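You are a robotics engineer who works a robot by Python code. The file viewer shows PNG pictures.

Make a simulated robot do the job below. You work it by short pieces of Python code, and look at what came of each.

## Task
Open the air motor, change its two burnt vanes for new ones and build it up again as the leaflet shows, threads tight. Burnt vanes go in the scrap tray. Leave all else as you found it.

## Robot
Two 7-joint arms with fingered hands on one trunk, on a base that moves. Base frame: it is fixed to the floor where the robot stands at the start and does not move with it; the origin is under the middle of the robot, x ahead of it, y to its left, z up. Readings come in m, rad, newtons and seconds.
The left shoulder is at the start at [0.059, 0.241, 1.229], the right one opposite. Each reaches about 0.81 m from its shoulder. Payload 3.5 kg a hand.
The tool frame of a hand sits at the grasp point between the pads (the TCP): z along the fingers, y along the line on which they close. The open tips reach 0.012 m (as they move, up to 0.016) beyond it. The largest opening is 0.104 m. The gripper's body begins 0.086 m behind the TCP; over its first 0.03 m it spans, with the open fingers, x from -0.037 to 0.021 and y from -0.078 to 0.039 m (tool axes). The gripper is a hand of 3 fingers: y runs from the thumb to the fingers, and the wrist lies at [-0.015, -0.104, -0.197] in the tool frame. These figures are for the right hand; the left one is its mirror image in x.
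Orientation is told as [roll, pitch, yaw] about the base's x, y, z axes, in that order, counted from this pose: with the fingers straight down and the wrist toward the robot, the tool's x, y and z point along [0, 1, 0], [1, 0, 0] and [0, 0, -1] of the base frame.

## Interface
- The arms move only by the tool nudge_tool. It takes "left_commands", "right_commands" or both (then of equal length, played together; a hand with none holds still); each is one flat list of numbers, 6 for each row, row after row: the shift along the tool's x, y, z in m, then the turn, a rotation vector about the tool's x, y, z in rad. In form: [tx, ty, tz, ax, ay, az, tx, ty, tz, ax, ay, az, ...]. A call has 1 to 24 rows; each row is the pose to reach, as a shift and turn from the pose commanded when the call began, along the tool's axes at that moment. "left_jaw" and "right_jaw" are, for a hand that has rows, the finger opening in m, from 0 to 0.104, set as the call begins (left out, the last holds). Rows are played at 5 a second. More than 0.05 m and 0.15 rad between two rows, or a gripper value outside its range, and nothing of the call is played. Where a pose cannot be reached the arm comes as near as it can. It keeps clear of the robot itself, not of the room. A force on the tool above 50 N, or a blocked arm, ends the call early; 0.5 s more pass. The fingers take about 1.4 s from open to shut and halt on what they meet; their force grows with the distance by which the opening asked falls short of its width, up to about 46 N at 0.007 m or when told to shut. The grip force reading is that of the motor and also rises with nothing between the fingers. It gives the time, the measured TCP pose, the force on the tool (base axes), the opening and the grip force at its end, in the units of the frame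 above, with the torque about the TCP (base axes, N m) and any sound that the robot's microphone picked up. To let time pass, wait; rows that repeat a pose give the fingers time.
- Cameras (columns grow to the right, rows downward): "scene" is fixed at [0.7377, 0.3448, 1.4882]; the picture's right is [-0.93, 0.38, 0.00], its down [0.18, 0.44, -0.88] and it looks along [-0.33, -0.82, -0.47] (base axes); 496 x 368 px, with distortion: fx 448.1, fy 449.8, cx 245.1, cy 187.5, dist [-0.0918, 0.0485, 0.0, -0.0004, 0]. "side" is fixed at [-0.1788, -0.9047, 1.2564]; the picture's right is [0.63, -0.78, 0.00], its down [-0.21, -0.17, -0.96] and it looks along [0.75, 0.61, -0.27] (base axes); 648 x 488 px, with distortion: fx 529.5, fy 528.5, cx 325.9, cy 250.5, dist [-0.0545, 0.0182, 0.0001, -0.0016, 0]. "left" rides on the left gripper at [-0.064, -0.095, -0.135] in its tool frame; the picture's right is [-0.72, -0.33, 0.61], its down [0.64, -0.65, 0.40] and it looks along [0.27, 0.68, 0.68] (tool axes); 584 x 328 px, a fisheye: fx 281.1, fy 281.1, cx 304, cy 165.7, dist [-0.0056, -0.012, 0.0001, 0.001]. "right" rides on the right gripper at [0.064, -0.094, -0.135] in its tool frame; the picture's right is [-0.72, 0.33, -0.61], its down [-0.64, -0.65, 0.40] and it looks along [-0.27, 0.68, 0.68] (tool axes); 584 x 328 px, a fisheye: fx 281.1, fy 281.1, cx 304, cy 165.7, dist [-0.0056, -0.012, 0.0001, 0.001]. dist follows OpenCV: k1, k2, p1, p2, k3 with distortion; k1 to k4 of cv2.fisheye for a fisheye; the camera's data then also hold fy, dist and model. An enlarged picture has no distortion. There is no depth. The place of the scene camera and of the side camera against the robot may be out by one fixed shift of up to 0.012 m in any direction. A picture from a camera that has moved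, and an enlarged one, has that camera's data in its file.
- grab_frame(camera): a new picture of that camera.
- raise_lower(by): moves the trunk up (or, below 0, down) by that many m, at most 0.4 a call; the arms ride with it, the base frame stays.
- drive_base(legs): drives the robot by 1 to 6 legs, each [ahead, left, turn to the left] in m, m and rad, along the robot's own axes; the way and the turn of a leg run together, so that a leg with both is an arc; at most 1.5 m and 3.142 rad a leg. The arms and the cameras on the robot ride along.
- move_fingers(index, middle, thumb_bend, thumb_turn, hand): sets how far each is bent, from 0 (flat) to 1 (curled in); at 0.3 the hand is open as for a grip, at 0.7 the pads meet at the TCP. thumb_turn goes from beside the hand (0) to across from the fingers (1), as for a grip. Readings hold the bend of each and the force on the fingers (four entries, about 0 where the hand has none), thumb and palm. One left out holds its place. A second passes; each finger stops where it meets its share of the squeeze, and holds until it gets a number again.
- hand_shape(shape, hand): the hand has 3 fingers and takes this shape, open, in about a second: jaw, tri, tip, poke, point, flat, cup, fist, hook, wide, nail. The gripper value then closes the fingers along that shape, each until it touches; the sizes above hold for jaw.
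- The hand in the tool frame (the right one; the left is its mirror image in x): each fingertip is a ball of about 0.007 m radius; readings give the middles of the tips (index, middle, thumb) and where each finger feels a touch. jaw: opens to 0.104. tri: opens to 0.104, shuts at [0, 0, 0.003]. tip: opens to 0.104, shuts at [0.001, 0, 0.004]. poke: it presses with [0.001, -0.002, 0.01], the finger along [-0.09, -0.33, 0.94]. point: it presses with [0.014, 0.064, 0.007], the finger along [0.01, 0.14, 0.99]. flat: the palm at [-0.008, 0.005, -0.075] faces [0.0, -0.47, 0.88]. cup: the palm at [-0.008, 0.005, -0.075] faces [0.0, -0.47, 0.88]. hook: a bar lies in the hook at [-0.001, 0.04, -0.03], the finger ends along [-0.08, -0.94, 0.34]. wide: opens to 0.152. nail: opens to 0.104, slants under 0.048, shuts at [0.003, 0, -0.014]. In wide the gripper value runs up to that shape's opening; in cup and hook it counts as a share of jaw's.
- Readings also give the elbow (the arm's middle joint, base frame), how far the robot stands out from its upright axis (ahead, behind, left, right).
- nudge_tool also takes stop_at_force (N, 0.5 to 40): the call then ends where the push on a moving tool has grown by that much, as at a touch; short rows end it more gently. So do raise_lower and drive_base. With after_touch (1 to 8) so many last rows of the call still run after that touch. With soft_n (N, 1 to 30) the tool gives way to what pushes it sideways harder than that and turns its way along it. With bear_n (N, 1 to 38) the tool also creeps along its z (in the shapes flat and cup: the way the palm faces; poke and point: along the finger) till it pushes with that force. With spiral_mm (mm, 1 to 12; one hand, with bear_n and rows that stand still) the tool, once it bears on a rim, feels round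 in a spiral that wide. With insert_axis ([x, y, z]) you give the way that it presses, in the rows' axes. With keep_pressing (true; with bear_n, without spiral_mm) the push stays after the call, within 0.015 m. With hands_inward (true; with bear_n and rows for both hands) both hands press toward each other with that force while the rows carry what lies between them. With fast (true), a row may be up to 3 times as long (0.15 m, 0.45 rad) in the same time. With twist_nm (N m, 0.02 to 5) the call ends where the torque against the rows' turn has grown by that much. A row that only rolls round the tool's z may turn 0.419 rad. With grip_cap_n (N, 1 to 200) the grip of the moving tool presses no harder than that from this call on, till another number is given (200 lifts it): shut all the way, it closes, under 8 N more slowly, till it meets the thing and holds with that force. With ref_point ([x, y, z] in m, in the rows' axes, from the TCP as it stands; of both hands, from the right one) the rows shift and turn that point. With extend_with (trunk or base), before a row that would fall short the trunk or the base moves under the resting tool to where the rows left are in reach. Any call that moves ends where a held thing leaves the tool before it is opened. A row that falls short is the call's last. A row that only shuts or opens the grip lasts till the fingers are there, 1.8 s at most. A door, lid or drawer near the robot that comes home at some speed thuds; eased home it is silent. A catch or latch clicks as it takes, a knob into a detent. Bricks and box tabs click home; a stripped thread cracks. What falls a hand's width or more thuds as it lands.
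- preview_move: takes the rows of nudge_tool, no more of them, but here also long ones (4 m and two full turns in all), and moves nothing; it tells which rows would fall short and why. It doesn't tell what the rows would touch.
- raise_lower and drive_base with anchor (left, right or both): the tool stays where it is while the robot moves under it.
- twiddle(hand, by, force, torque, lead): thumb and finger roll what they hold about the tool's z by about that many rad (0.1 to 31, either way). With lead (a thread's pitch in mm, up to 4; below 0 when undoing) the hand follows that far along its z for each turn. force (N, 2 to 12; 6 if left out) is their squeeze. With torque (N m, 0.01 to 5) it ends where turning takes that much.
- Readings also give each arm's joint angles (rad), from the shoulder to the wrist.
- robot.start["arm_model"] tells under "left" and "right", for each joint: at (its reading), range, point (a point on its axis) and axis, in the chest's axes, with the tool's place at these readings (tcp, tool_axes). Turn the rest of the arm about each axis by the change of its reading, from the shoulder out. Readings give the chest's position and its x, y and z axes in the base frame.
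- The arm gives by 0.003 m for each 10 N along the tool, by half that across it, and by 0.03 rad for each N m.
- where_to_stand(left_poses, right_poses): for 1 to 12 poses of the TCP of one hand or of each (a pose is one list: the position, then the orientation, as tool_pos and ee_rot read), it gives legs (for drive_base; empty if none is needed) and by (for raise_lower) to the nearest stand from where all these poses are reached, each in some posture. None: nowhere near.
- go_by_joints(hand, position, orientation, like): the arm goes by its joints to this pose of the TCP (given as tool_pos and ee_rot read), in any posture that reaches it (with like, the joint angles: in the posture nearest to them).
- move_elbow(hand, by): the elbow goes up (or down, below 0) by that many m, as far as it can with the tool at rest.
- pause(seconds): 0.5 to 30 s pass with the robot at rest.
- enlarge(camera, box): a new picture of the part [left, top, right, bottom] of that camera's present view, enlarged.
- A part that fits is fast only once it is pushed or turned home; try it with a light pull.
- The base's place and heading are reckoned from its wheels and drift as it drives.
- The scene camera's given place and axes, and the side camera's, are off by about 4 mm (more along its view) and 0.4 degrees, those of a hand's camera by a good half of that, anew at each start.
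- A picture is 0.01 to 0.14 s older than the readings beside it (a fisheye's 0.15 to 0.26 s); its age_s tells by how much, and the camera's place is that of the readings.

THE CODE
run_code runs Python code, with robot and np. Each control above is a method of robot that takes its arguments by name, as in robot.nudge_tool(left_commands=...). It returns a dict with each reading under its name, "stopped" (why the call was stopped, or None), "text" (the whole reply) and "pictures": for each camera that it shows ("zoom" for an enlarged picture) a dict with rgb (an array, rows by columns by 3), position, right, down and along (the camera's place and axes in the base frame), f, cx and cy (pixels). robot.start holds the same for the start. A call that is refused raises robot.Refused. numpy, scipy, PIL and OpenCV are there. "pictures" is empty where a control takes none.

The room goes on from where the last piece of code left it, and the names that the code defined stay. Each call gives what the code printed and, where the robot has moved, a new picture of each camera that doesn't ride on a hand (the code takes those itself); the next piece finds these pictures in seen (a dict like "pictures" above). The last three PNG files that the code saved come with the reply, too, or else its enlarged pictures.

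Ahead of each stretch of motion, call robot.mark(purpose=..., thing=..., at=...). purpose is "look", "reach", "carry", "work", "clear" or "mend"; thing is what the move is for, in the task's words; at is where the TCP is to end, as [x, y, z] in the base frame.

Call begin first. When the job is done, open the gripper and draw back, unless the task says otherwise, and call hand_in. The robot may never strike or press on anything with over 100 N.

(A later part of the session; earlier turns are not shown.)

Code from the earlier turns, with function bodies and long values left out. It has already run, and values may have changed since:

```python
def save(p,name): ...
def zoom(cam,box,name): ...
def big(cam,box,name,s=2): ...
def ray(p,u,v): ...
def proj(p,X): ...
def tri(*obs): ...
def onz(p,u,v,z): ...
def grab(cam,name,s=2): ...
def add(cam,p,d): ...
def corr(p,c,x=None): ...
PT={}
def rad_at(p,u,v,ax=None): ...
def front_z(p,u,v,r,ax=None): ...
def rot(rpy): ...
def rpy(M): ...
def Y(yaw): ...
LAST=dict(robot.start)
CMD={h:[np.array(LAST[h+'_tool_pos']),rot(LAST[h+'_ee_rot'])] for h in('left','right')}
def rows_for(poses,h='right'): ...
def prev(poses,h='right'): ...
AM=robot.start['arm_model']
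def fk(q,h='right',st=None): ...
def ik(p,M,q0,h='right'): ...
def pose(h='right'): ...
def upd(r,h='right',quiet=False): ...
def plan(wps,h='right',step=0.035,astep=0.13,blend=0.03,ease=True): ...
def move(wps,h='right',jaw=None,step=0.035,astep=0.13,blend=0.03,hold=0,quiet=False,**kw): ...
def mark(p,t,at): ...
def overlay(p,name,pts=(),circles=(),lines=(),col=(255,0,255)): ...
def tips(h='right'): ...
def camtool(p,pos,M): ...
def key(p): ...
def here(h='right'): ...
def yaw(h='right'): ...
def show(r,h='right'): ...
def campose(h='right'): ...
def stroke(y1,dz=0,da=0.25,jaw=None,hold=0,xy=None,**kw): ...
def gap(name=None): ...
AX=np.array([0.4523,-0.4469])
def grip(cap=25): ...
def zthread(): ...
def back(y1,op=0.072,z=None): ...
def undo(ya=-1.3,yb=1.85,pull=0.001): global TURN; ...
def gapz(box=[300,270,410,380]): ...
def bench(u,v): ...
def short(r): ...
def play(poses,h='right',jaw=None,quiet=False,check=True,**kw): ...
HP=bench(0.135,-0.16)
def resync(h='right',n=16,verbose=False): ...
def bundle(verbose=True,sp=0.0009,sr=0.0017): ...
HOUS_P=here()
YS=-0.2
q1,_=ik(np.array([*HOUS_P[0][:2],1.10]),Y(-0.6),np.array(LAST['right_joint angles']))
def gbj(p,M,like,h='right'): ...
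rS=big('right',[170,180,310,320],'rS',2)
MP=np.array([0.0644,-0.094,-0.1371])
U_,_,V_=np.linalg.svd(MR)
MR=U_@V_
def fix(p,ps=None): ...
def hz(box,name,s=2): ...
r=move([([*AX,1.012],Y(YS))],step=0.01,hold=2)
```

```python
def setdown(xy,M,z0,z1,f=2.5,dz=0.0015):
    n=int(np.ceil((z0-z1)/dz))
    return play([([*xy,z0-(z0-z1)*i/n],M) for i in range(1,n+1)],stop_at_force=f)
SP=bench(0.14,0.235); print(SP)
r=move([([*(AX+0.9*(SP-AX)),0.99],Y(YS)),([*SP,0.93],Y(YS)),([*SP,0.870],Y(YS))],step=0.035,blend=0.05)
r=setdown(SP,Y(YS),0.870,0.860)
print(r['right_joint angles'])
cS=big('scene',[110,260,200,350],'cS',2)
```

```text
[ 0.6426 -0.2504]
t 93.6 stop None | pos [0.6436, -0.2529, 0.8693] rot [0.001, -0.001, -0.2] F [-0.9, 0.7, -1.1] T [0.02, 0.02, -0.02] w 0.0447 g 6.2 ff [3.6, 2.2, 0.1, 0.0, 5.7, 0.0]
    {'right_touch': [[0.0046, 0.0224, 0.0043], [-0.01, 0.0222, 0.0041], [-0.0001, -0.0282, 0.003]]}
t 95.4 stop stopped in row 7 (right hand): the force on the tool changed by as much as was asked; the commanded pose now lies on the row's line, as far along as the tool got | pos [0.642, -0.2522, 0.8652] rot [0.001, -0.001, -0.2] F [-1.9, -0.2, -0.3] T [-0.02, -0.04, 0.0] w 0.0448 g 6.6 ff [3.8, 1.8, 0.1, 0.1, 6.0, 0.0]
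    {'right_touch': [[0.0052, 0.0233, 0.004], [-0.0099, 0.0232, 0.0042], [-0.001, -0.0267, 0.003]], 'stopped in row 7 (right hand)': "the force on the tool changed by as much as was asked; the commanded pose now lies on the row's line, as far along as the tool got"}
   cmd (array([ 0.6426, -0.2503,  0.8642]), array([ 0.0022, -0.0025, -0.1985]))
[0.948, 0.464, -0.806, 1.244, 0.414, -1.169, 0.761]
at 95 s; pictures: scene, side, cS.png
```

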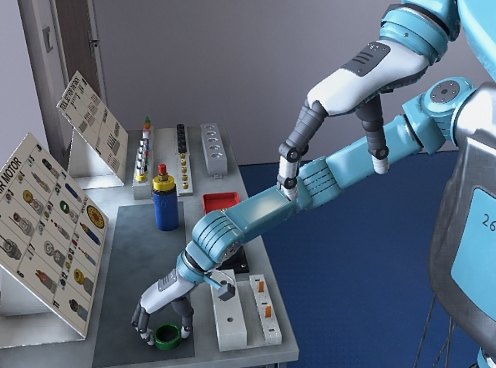

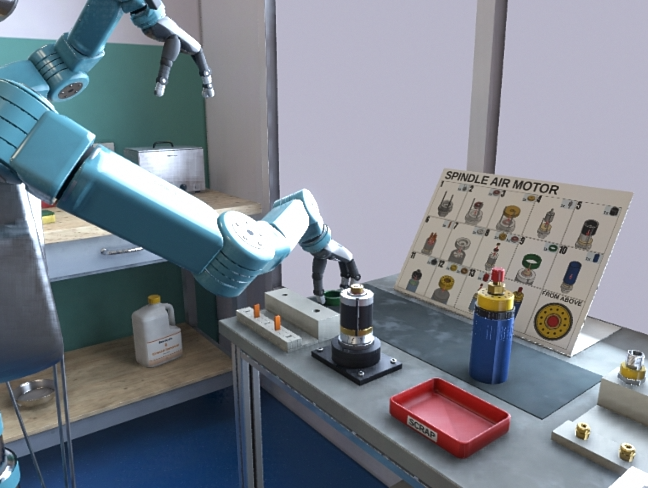

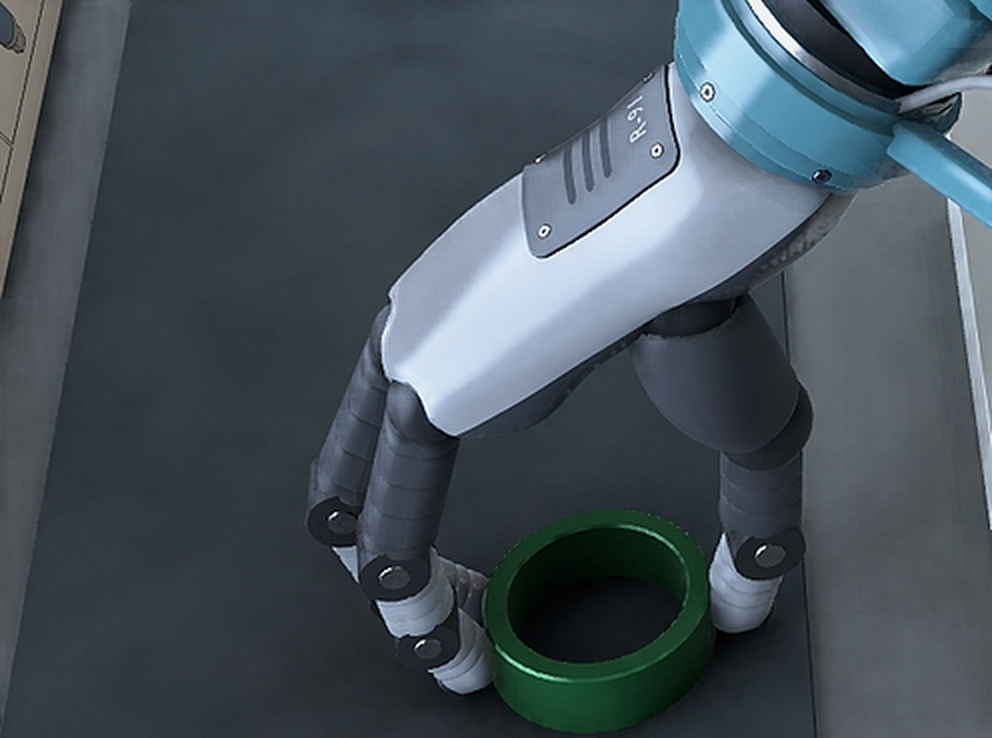

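```python
CMD['right']=[np.array([*SP,0.8642]),Y(YS)]
def setdown(xy,M,z0,z1,f=2.5,dz=0.0015):
    n=int(np.ceil((z0-z1)/dz))
    r=play([([*xy,z0-(z0-z1)*i/n],M) for i in range(1,n+1)],stop_at_force=f)
    CMD['right']=[np.array([*xy,CMD['right'][0][2]]),M]; return r
SP_P=here()
mark('clear','spacer ring',[*SP,0.92])
r=play([here()],jaw=0.066,quiet=True)
r=move([([*SP,0.90],Y(YS))],step=0.03,quiet=True)
mark('reach','collar',[*AX,0.982])
r=move([([*SP,1.0],Y(YS)),([*AX,1.04],Y(YS)),([*AX,1.005],Y(YS))],jaw=0.032,step=0.035,blend=0.04)
print(r['right_fingertips'],r['right_joint angles'],r['right_elbow'])
rS=hz([215,175,345,305],'rS')
sS=big('side',[310,240,410,330],'sS',2)
```

```text
t 100.4 stop None | pos [0.454, -0.4451, 1.0027] rot [0.001, -0.001, -0.2] F [-0.1, 0.5, -0.2] T [-0.05, 0.0, 0.03] w 0.0309 g 0.0 ff [0.0, 0.0, 0.0, 0.1, 0.1, 0.0]
[[0.006, 0.0224, 0.0039], [-0.0114, 0.0229, 0.0046], [0.0003, -0.0239, 0.0035]] [0.265, 1.567, -0.244, 2.049, 1.063, -1.014, 0.834] [0.0904, -0.5404, 1.2242]
at 100 s; pictures: scene, side, rS.png, sS.png
```

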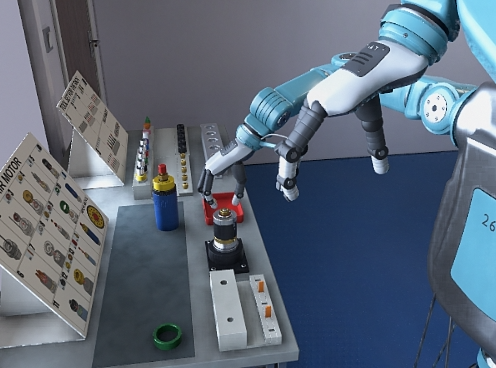

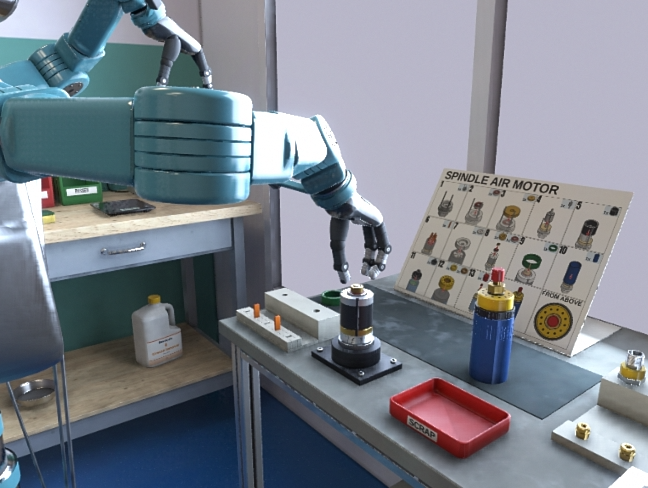

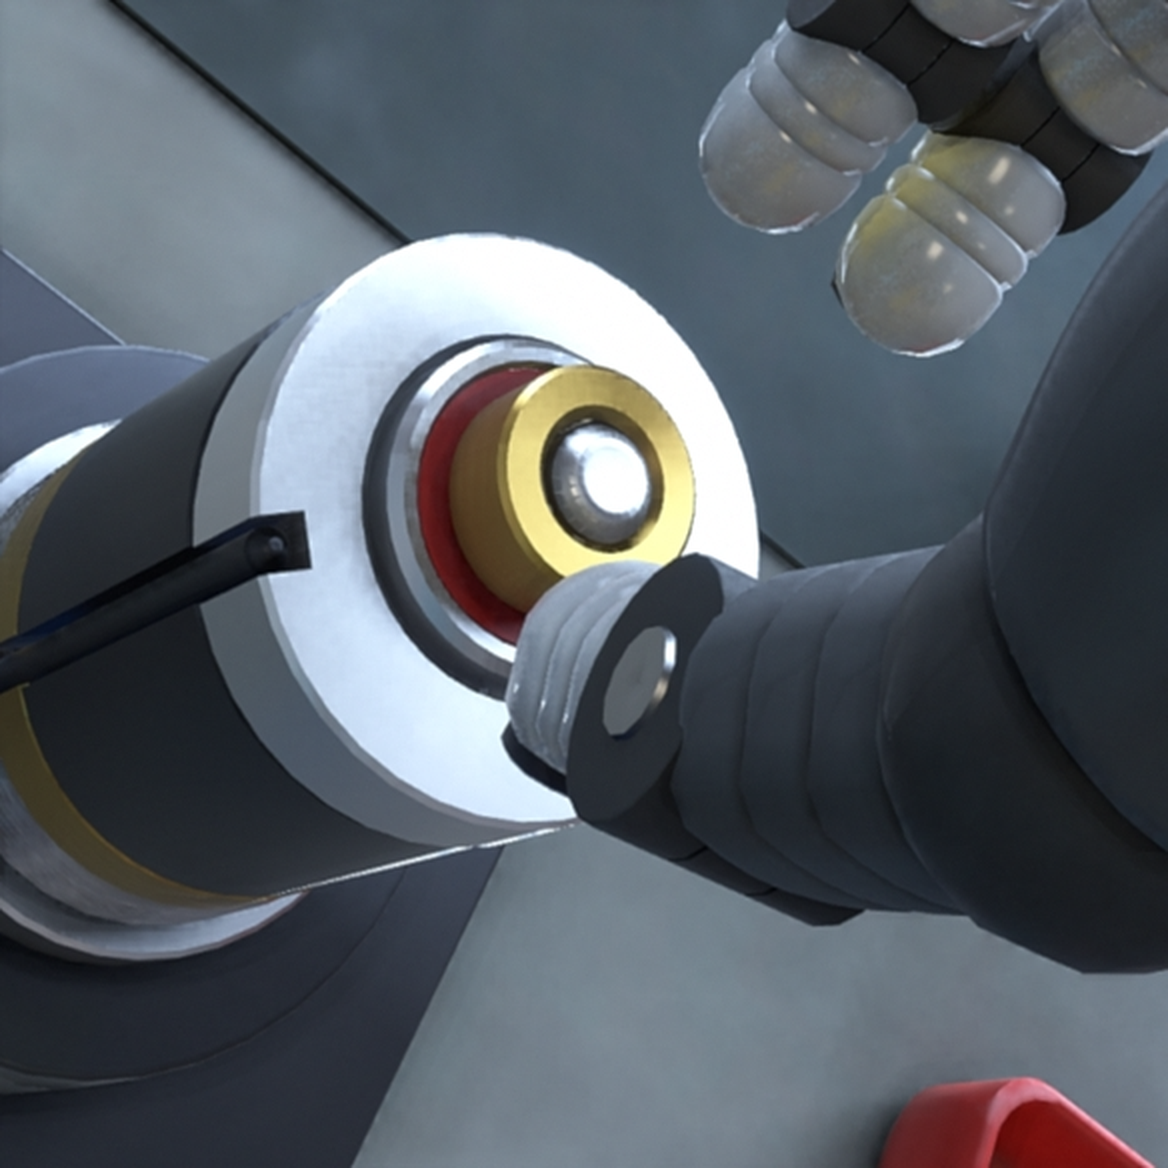

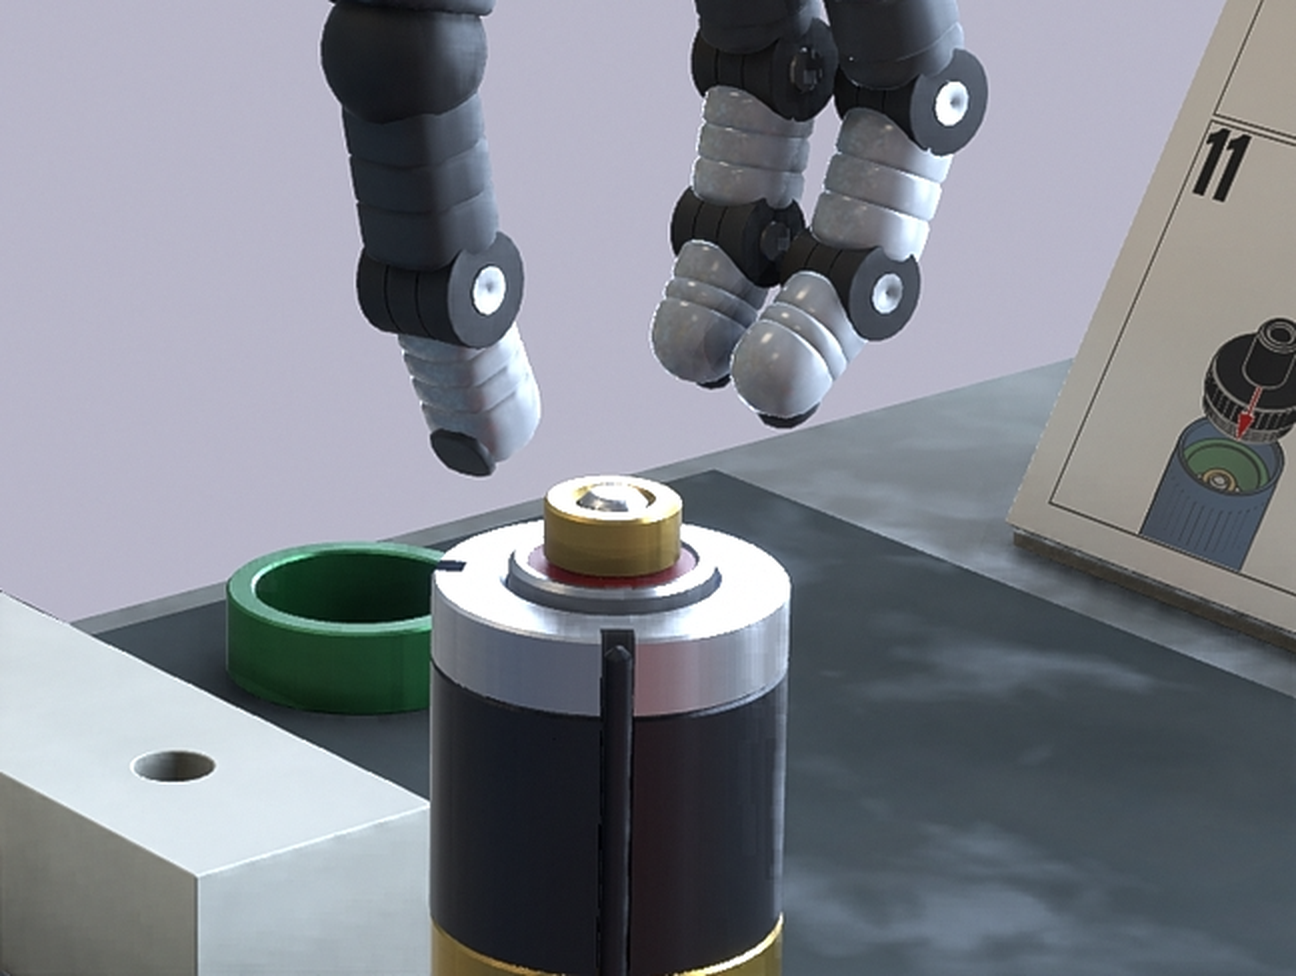

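```python
def tcp_for(c,off,M): return np.array(c,float)-M@np.array([off[0],off[1],0.0])
CO=tcp_for([*AX,0],[-0.002,0],Y(YS))[:2]
r=move([([*CO,0.9825],Y(YS))],step=0.008)
r=play([here()]*3,jaw=0.0,grip_cap_n=12); print(r['right_fingertips'])
sS=big('side',[320,255,400,320],'sS1',2)
mark('work','collar',[*CO,0.995])
r=play([([*CO,0.9825+0.001*i],Y(YS)) for i in range(1,5)]+[([*CO,0.9865],Y(YS))]*2,stop_at_force=8); print(r['right_fingertips'])
sS=big('side',[320,255,400,320],'sS',2)
```

```text
t 101.7 stop None | pos [0.4524, -0.4449, 0.9831] rot [0.001, -0.001, -0.202] F [-0.1, -0.2, 0.2] T [0.01, 0.0, 0.01] w 0.0309 g 0.0 ff [0.0, 0.1, 0.0, 0.1, 0.0, 0.0]
t 103.0 stop None | pos [0.4524, -0.4439, 0.9839] rot [0.001, -0.003, -0.2] F [0.63, 0.06, 0.83] T [-0.03, -0.11, -0.02] w 0.0111 g 11.8 ff [7.2, 6.1, 0.0, 0.1, 11.2, 0.0]
    {'right_touch': [[0.0029, 0.0101, 0.0074], [-0.0074, 0.0123, 0.0127], [-0.0006, -0.0087, 0.0027]]}
[[0.006, 0.0119, 0.0046], [-0.0119, 0.0149, 0.0051], [0.0011, -0.014, 0.0024]]
t 104.7 stop None | pos [0.4532, -0.444, 0.9849] rot [0.001, -0.003, -0.2] F [1.76, 0.89, -1.55] T [-0.02, 0.0, 0.05] w 0.0107 g 11.5 ff [7.2, 4.8, 0.1, 0.1, 11.4, 0.0]
    {'right_touch': [[0.0049, 0.0078, 0.0044], [-0.0077, 0.0099, 0.0044], [0.0004, -0.008, 0.0027]]}
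[[0.006, 0.0119, 0.0046], [-0.0118, 0.013, 0.0039], [0.0011, -0.014, 0.0024]]
at 105 s; pictures: scene, side, sS1.png, sS.png
```

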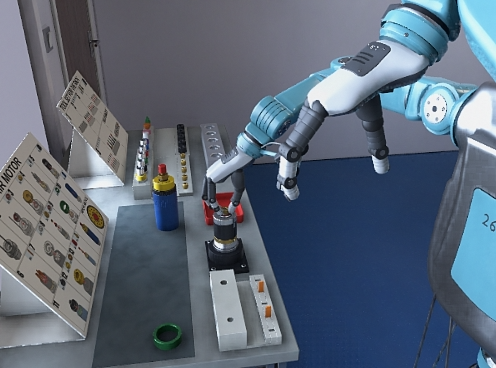

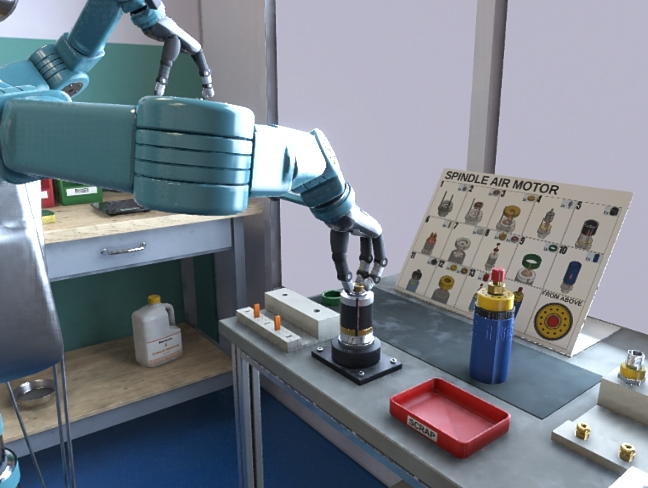

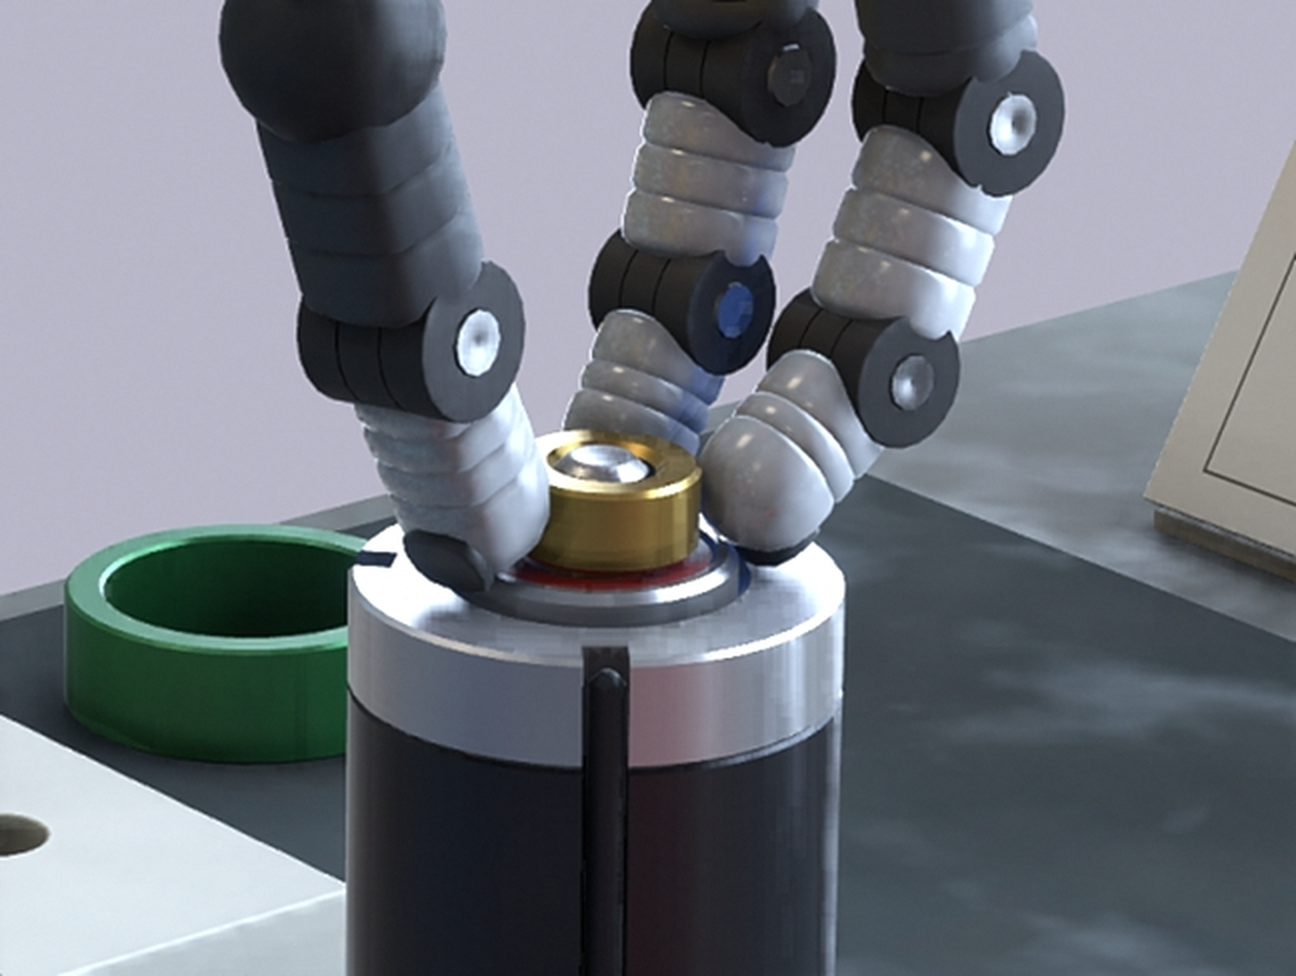

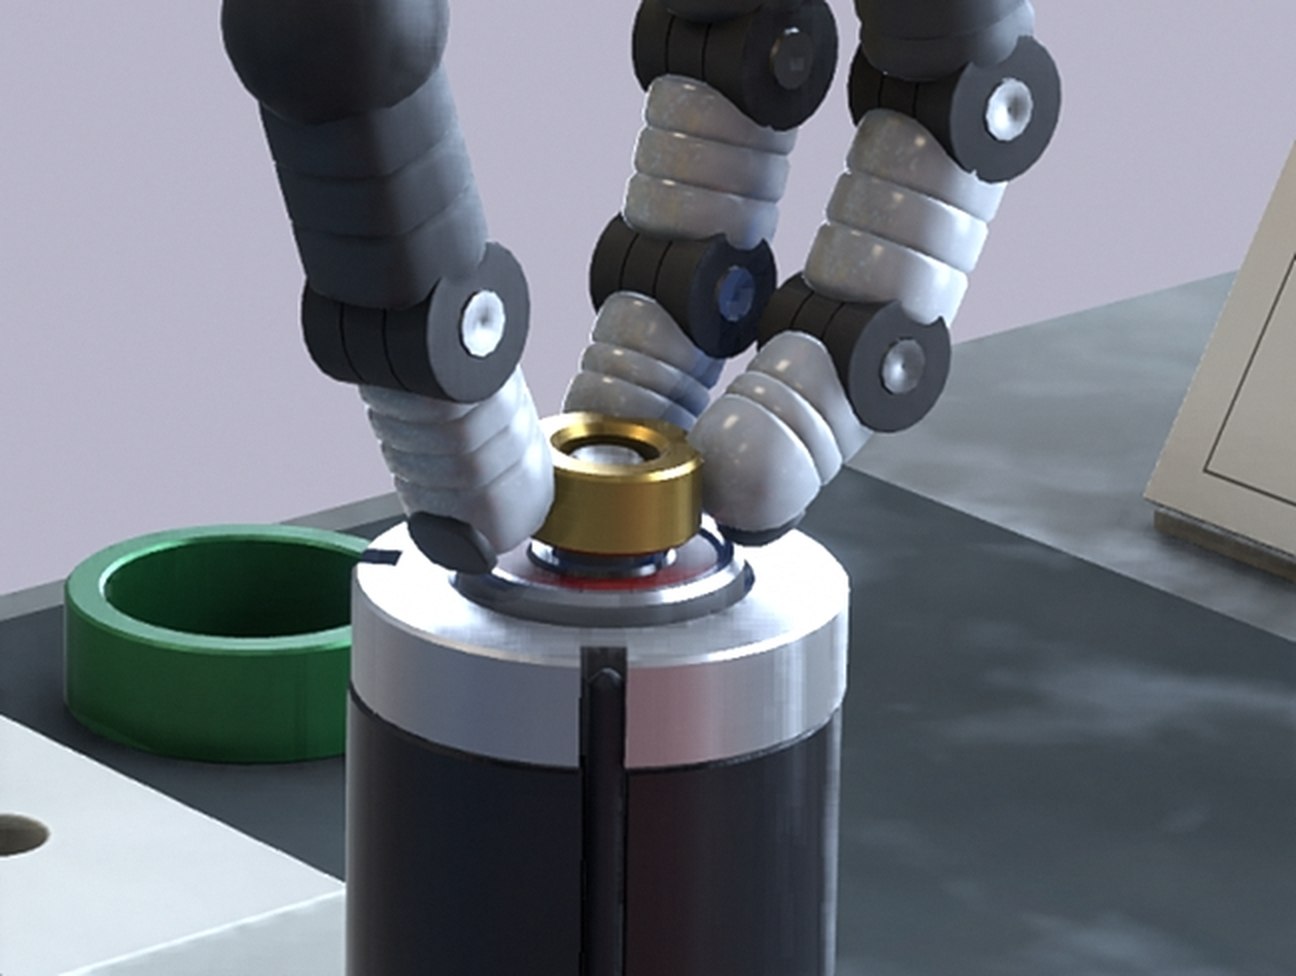

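```python
CO=CO+[0.0005,0.0002]
r=move([([*CO,1.004],Y(YS))],step=0.005,hold=2); print(r['right_fingertips'])
sS=big('side',[320,245,400,320],'sS',2)
rS=hz([240,175,350,285],'rS')
```

```text
t 106.2 stop None | pos [0.4535, -0.4456, 1.0022] rot [0.001, -0.001, -0.2] F [-0.26, -0.15, -0.42] T [0.0, 0.03, -0.01] w 0.0106 g 12.1 ff [6.8, 5.4, 0.0, 0.0, 11.4, 0.0]
    {'right_touch': [[0.0037, 0.0069, 0.0047], [-0.0078, 0.01, 0.0039], [0.0009, -0.009, 0.0033]]}
[[0.0058, 0.0111, 0.0038], [-0.0118, 0.013, 0.0039], [0.0011, -0.014, 0.0024]]
at 106 s; pictures: scene, side, sS.png, rS.png
```

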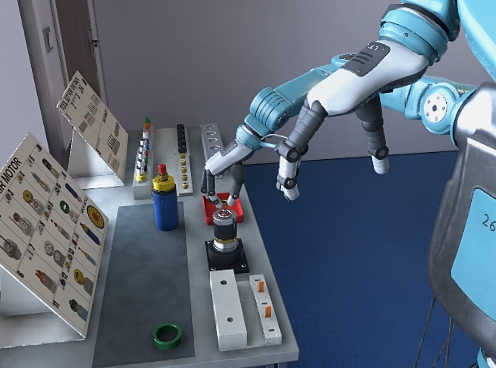

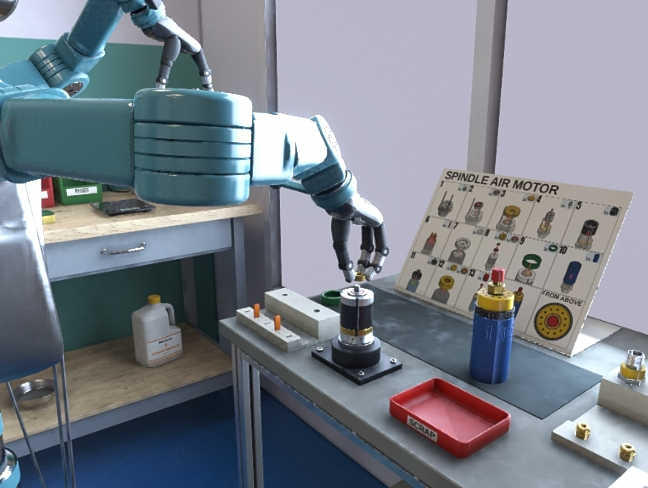

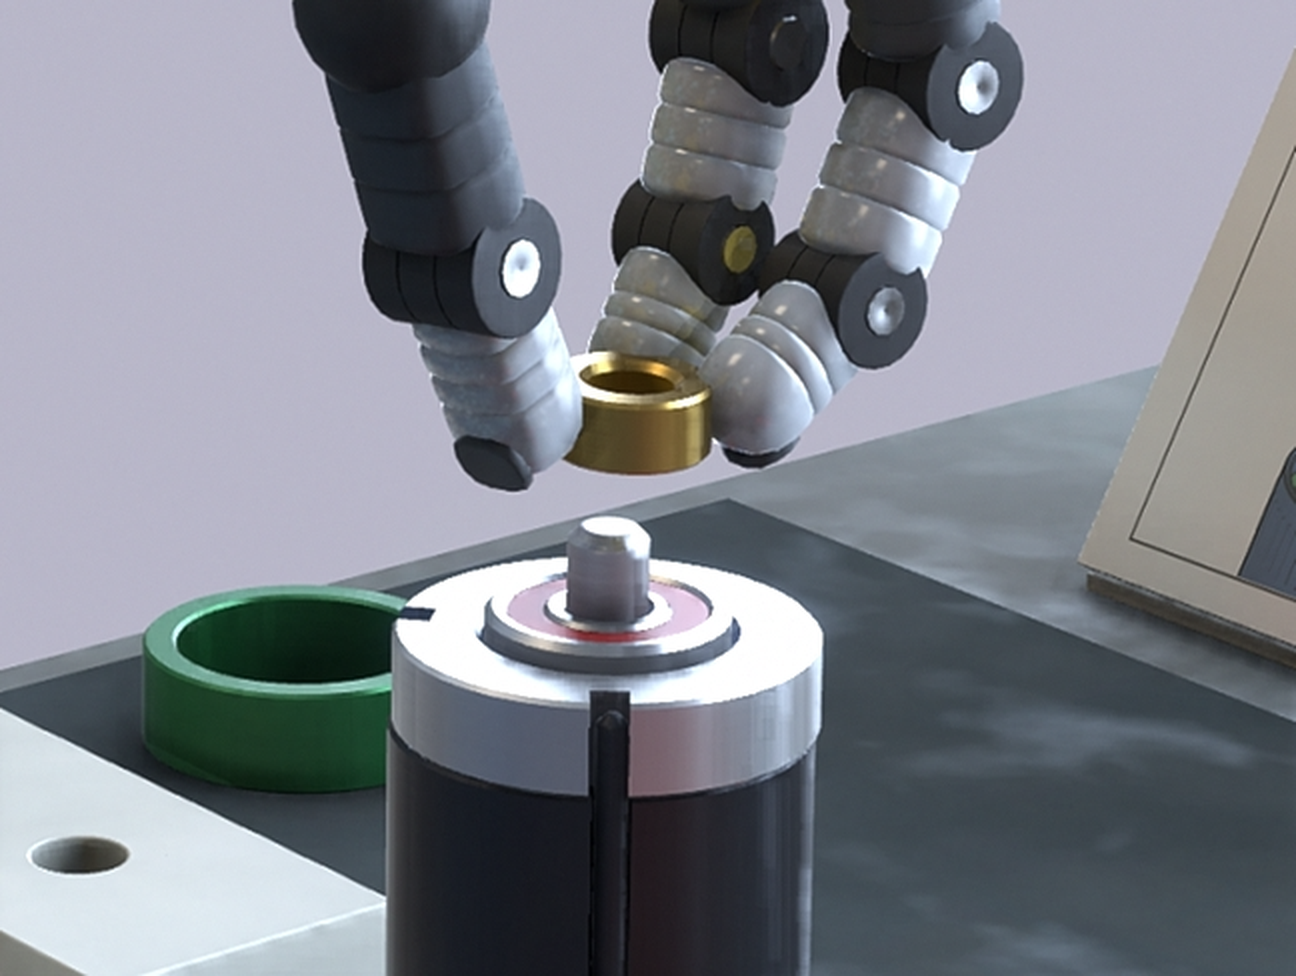

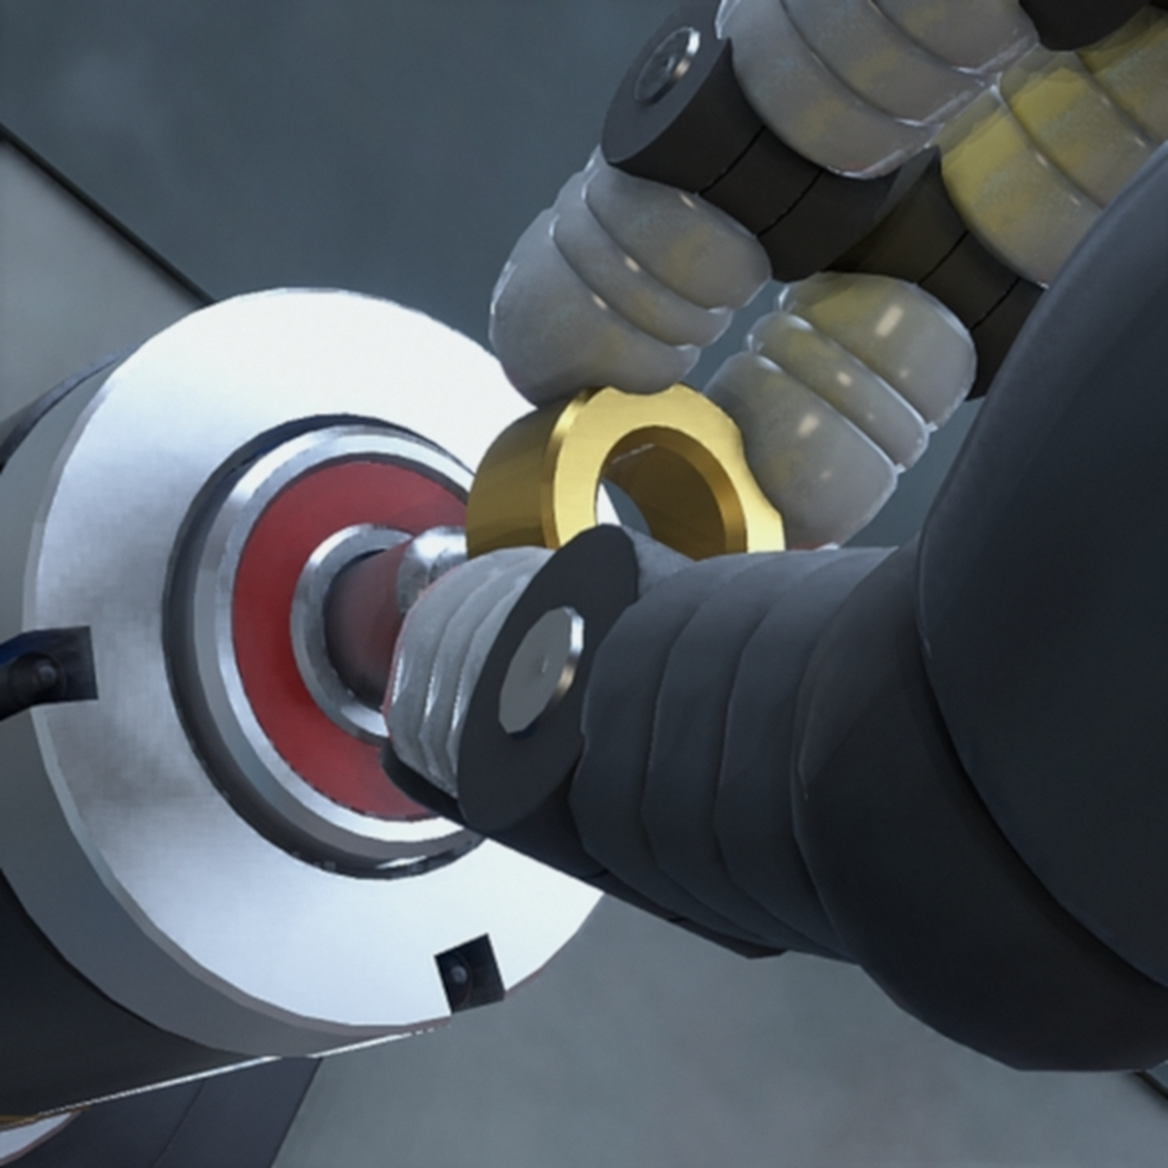

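```python
def clearance(ps,top=0.985,h='right'):
    q=np.array(LAST[h+'_joint angles']); out=[]
    for p,M in ps:
        q,e=ik(np.array(p),M,q); J=fk(q)[2]
        seg=[J[3]+(J[5]-J[3])*t for t in np.linspace(0,1,15)]
        def d(X,r):
            dr=max(np.linalg.norm(X[:2]-AX)-0.03,0); dz=max(X[2]-top,0); return np.hypot(dr,dz)-r
        out.append((min(d(X,0.05) for X in seg),d(p+M@MP,0.025),d(p+M@[-0.005,-0.06,-0.14],0.04)))
    return np.min(out,0)
CP=bench(0.14,0.17); print(CP,LAST['right_elbow'])
W=[([*(CO+0.9*(CP-CO)),0.995],Y(YS)),([*CP,0.93],Y(YS)),([*CP,0.867],Y(YS))]
print(clearance(plan(W,blend=0.05)))
print(clearance([([*bench(0.14,0.11),0.862],Y(YS))]),clearance([([*bench(0.14,0.04),0.885],Y(YS))]))
mark('carry','collar',[*CP,0.862])
r=move(W,step=0.035,blend=0.05)
r=setdown(CP,Y(YS),0.867,0.857,f=2.0); CO_P=here()
print(r['right_elbow'])
cS=big('scene',[125,270,205,350],'cS',2)
```

```text
[ 0.6276 -0.3136] [0.0883, -0.5396, 1.2223]
[0.0612 0.1517 0.1133]
[0.0342 0.1226 0.062 ] [0.047  0.0636 0.0294]
t 108.9 stop None | pos [0.629, -0.3112, 0.8646] rot [0.001, -0.001, -0.2] F [-0.3, -0.5, 0.3] T [0.01, -0.02, -0.02] w 0.01 g 8.4 ff [4.1, 5.2, 0.0, 0.1, 7.9, 0.0]
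    {'right_touch': [[0.0042, 0.0066, 0.0035], [-0.0079, 0.0102, 0.0041], [-0.0006, -0.0088, 0.0029]]}
t 110.1 stop stopped in row 4 (right hand): the force on the tool changed by as much as was asked; the commanded pose now lies on the row's line, as far along as the tool got | pos [0.6282, -0.3131, 0.8639] rot [0.001, -0.001, -0.2] F [0.1, -0.6, 0.8] T [0.02, 0.01, -0.02] w 0.0114 g 9.8 ff [5.0, 5.6, 0.0, 0.0, 10.0, 0.0]
    {'right_touch': [[0.003, 0.0068, 0.0041], [-0.0084, 0.0092, 0.003], [0.0, -0.0098, 0.0037]], 'stopped in row 4 (right hand)': "the force on the tool changed by as much as was asked; the commanded pose now lies on the row's line, as far along as the tool got"}
   cmd (array([ 0.6278, -0.3137,  0.8647]), array([-0.002 ,  0.    , -0.1998]))
[0.2543, -0.388, 1.0519]
at 110 s; pictures: scene, side, cS.png
```

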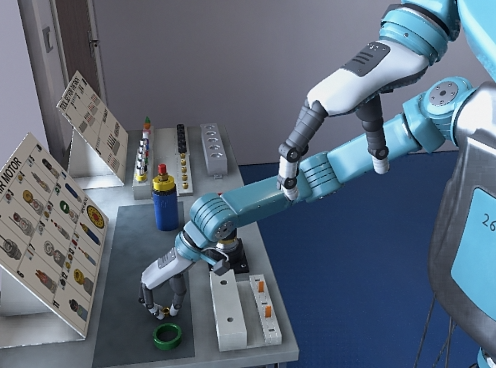

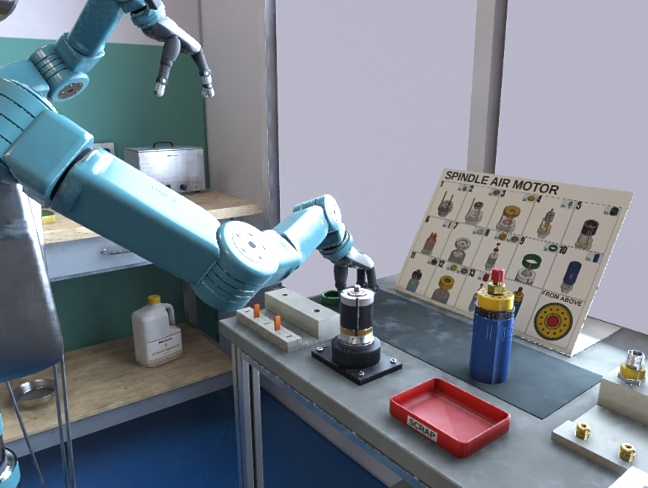

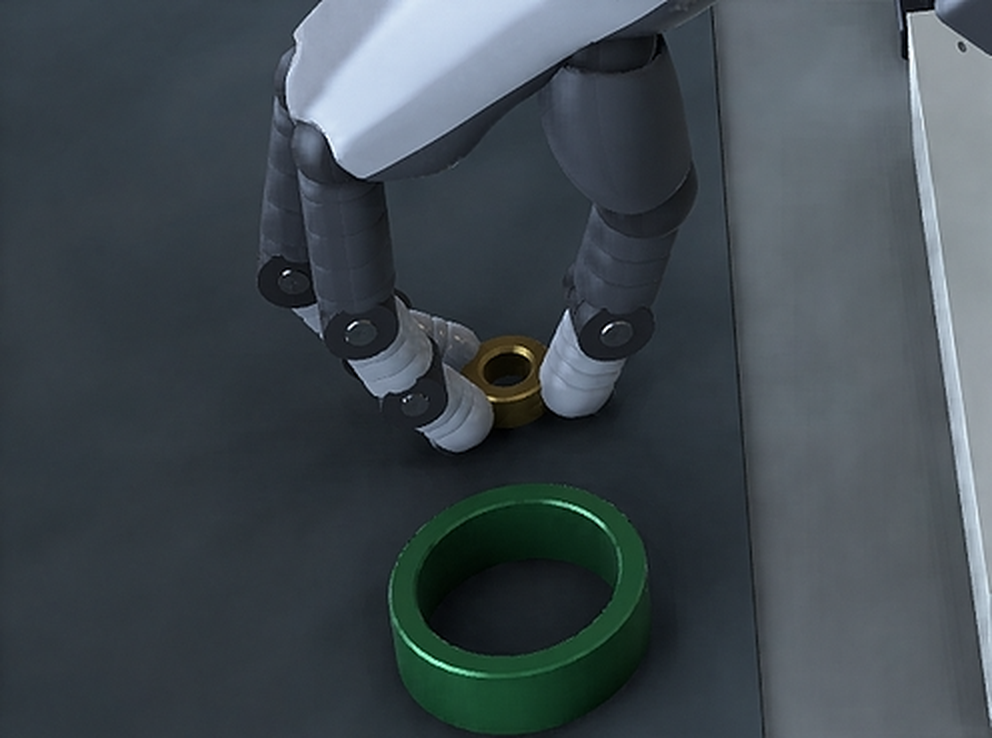

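```python
mark('clear','collar',[*CP,0.91])
r=play([here()],jaw=0.032,quiet=True)
r=move([([*CP,0.90],Y(YS))],step=0.03,quiet=True)
PO=tcp_for([*AX,0],[-0.001,-0.001],Y(YS))[:2]
mark('reach','rear end plate',[*PO,0.9695])
r=move([([*CP,1.0],Y(YS)),([*PO,1.03],Y(YS)),([*PO,0.9695],Y(YS))],jaw=0.064,step=0.033,blend=0.035)
sS=big('side',[315,255,405,335],'sS1',2)
r=play([here()]*3,jaw=0.0,grip_cap_n=9); print(r['right_fingertips'])
mark('work','rear end plate',[*PO,1.01])
r=play([([*PO,0.9695+0.0012*i],Y(YS)) for i in range(1,6)]+[([*PO,0.9755],Y(YS))]*2,stop_at_force=6); print(r['right_fingertips'])
sS=big('side',[315,255,405,335],'sS',2)
```

```text
t 115.5 stop None | pos [0.4552, -0.4463, 0.9716] rot [0.003, -0.001, -0.2] F [-0.4, 0.1, -0.1] T [-0.03, -0.01, 0.01] w 0.0649 g 0.1 ff [0.0, 0.1, 0.1, 0.0, 0.0, 0.0]
t 117.2 stop None | pos [0.4544, -0.4471, 0.9715] rot [0.001, -0.001, -0.2] F [-0.15, -0.06, 0.0] T [-0.01, 0.0, -0.01] w 0.0439 g 9.1 ff [6.1, 2.5, 0.0, 0.1, 8.2, 0.0]
    {'right_touch': [[0.0049, 0.0232, 0.0038], [-0.0081, 0.0231, 0.0049], [0.0004, -0.0267, 0.0035]]}
[[0.0057, 0.0278, 0.0041], [-0.011, 0.0268, 0.0041], [-0.0004, -0.0326, 0.0031]]
t 118.7 stop None | pos [0.4555, -0.4465, 0.9761] rot [0.001, -0.001, -0.2] F [0.24, 0.49, -0.89] T [0.0, -0.01, -0.02] w 0.0435 g 8.7 ff [6.2, 2.3, 0.0, 0.0, 8.3, 0.0]
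    {'right_touch': [[0.0055, 0.0228, 0.0043], [-0.0079, 0.022, 0.0043], [0.0, -0.0265, 0.0022]]}
[[0.0057, 0.0278, 0.0041], [-0.011, 0.0268, 0.0041], [-0.0004, -0.0326, 0.0031]]
at 119 s; pictures: scene, side, sS1.png, sS.png
```

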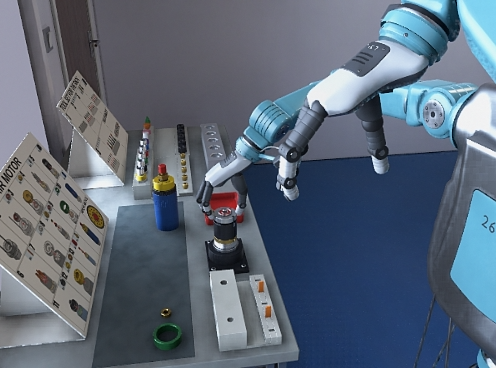

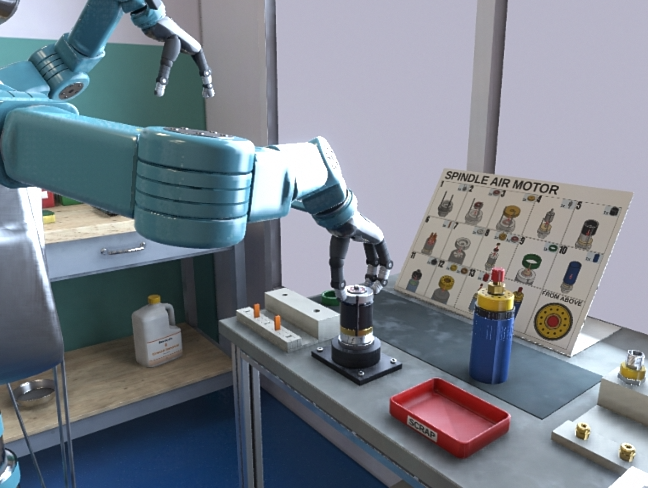

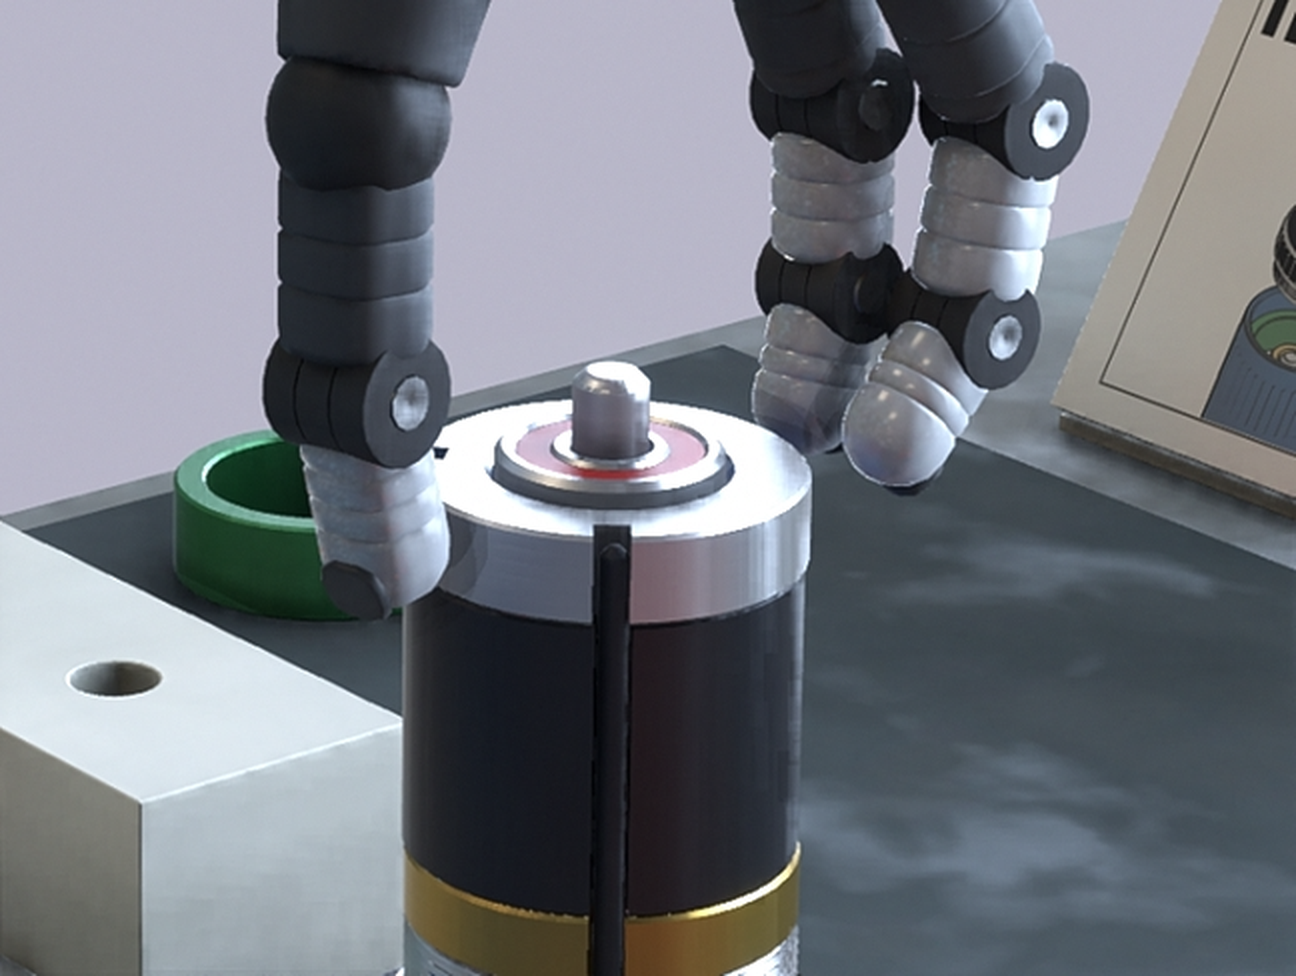

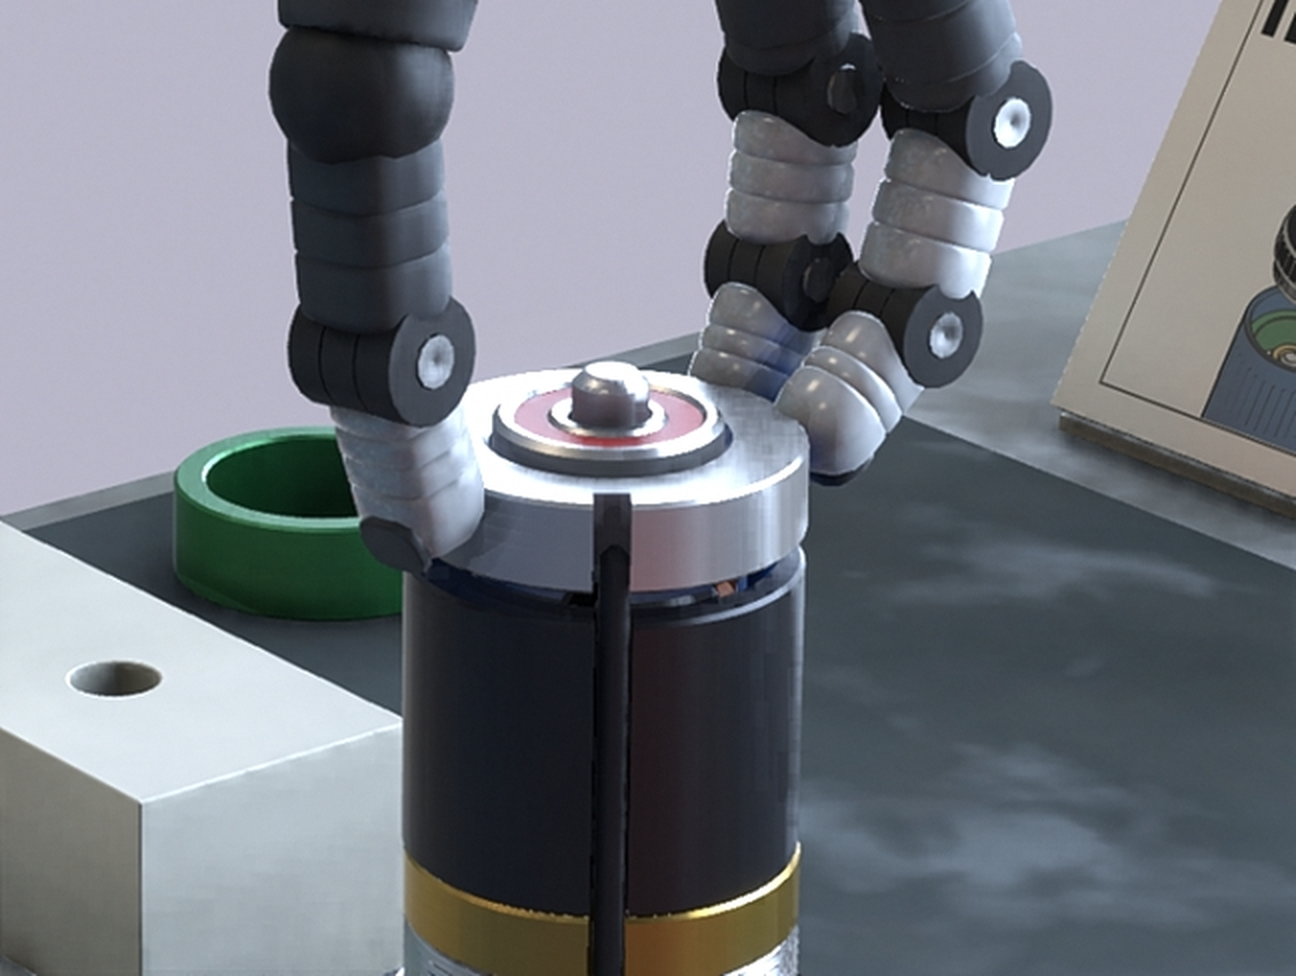

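```python
r=move([([*PO,1.008],Y(YS))],step=0.005,hold=2); print(r['right_fingertips'])
sS=big('side',[315,245,405,335],'sS',2)
cS=big('scene',[190,175,270,245],'cS',2)
rS=hz([215,165,355,305],'rS'); PLATE_REF=dict(side=sS,scene=cS,right=rS,cmd=here(),read=pose())
```

```text
t 120.9 stop None | pos [0.4543, -0.447, 1.0085] rot [0.001, -0.001, -0.2] F [0.05, 0.51, -0.83] T [0.02, -0.03, -0.03] w 0.0431 g 8.9 ff [6.2, 2.4, 0.1, 0.0, 8.4, 0.1]
    {'right_touch': [[0.0044, 0.023, 0.0039], [-0.0087, 0.0221, 0.0042], [-0.0005, -0.0266, 0.0035]]}
[[0.0057, 0.0278, 0.0041], [-0.011, 0.0268, 0.0041], [-0.0004, -0.0326, 0.0031]]
at 121 s; pictures: scene, side, sS.png, cS.png, rS.png
```

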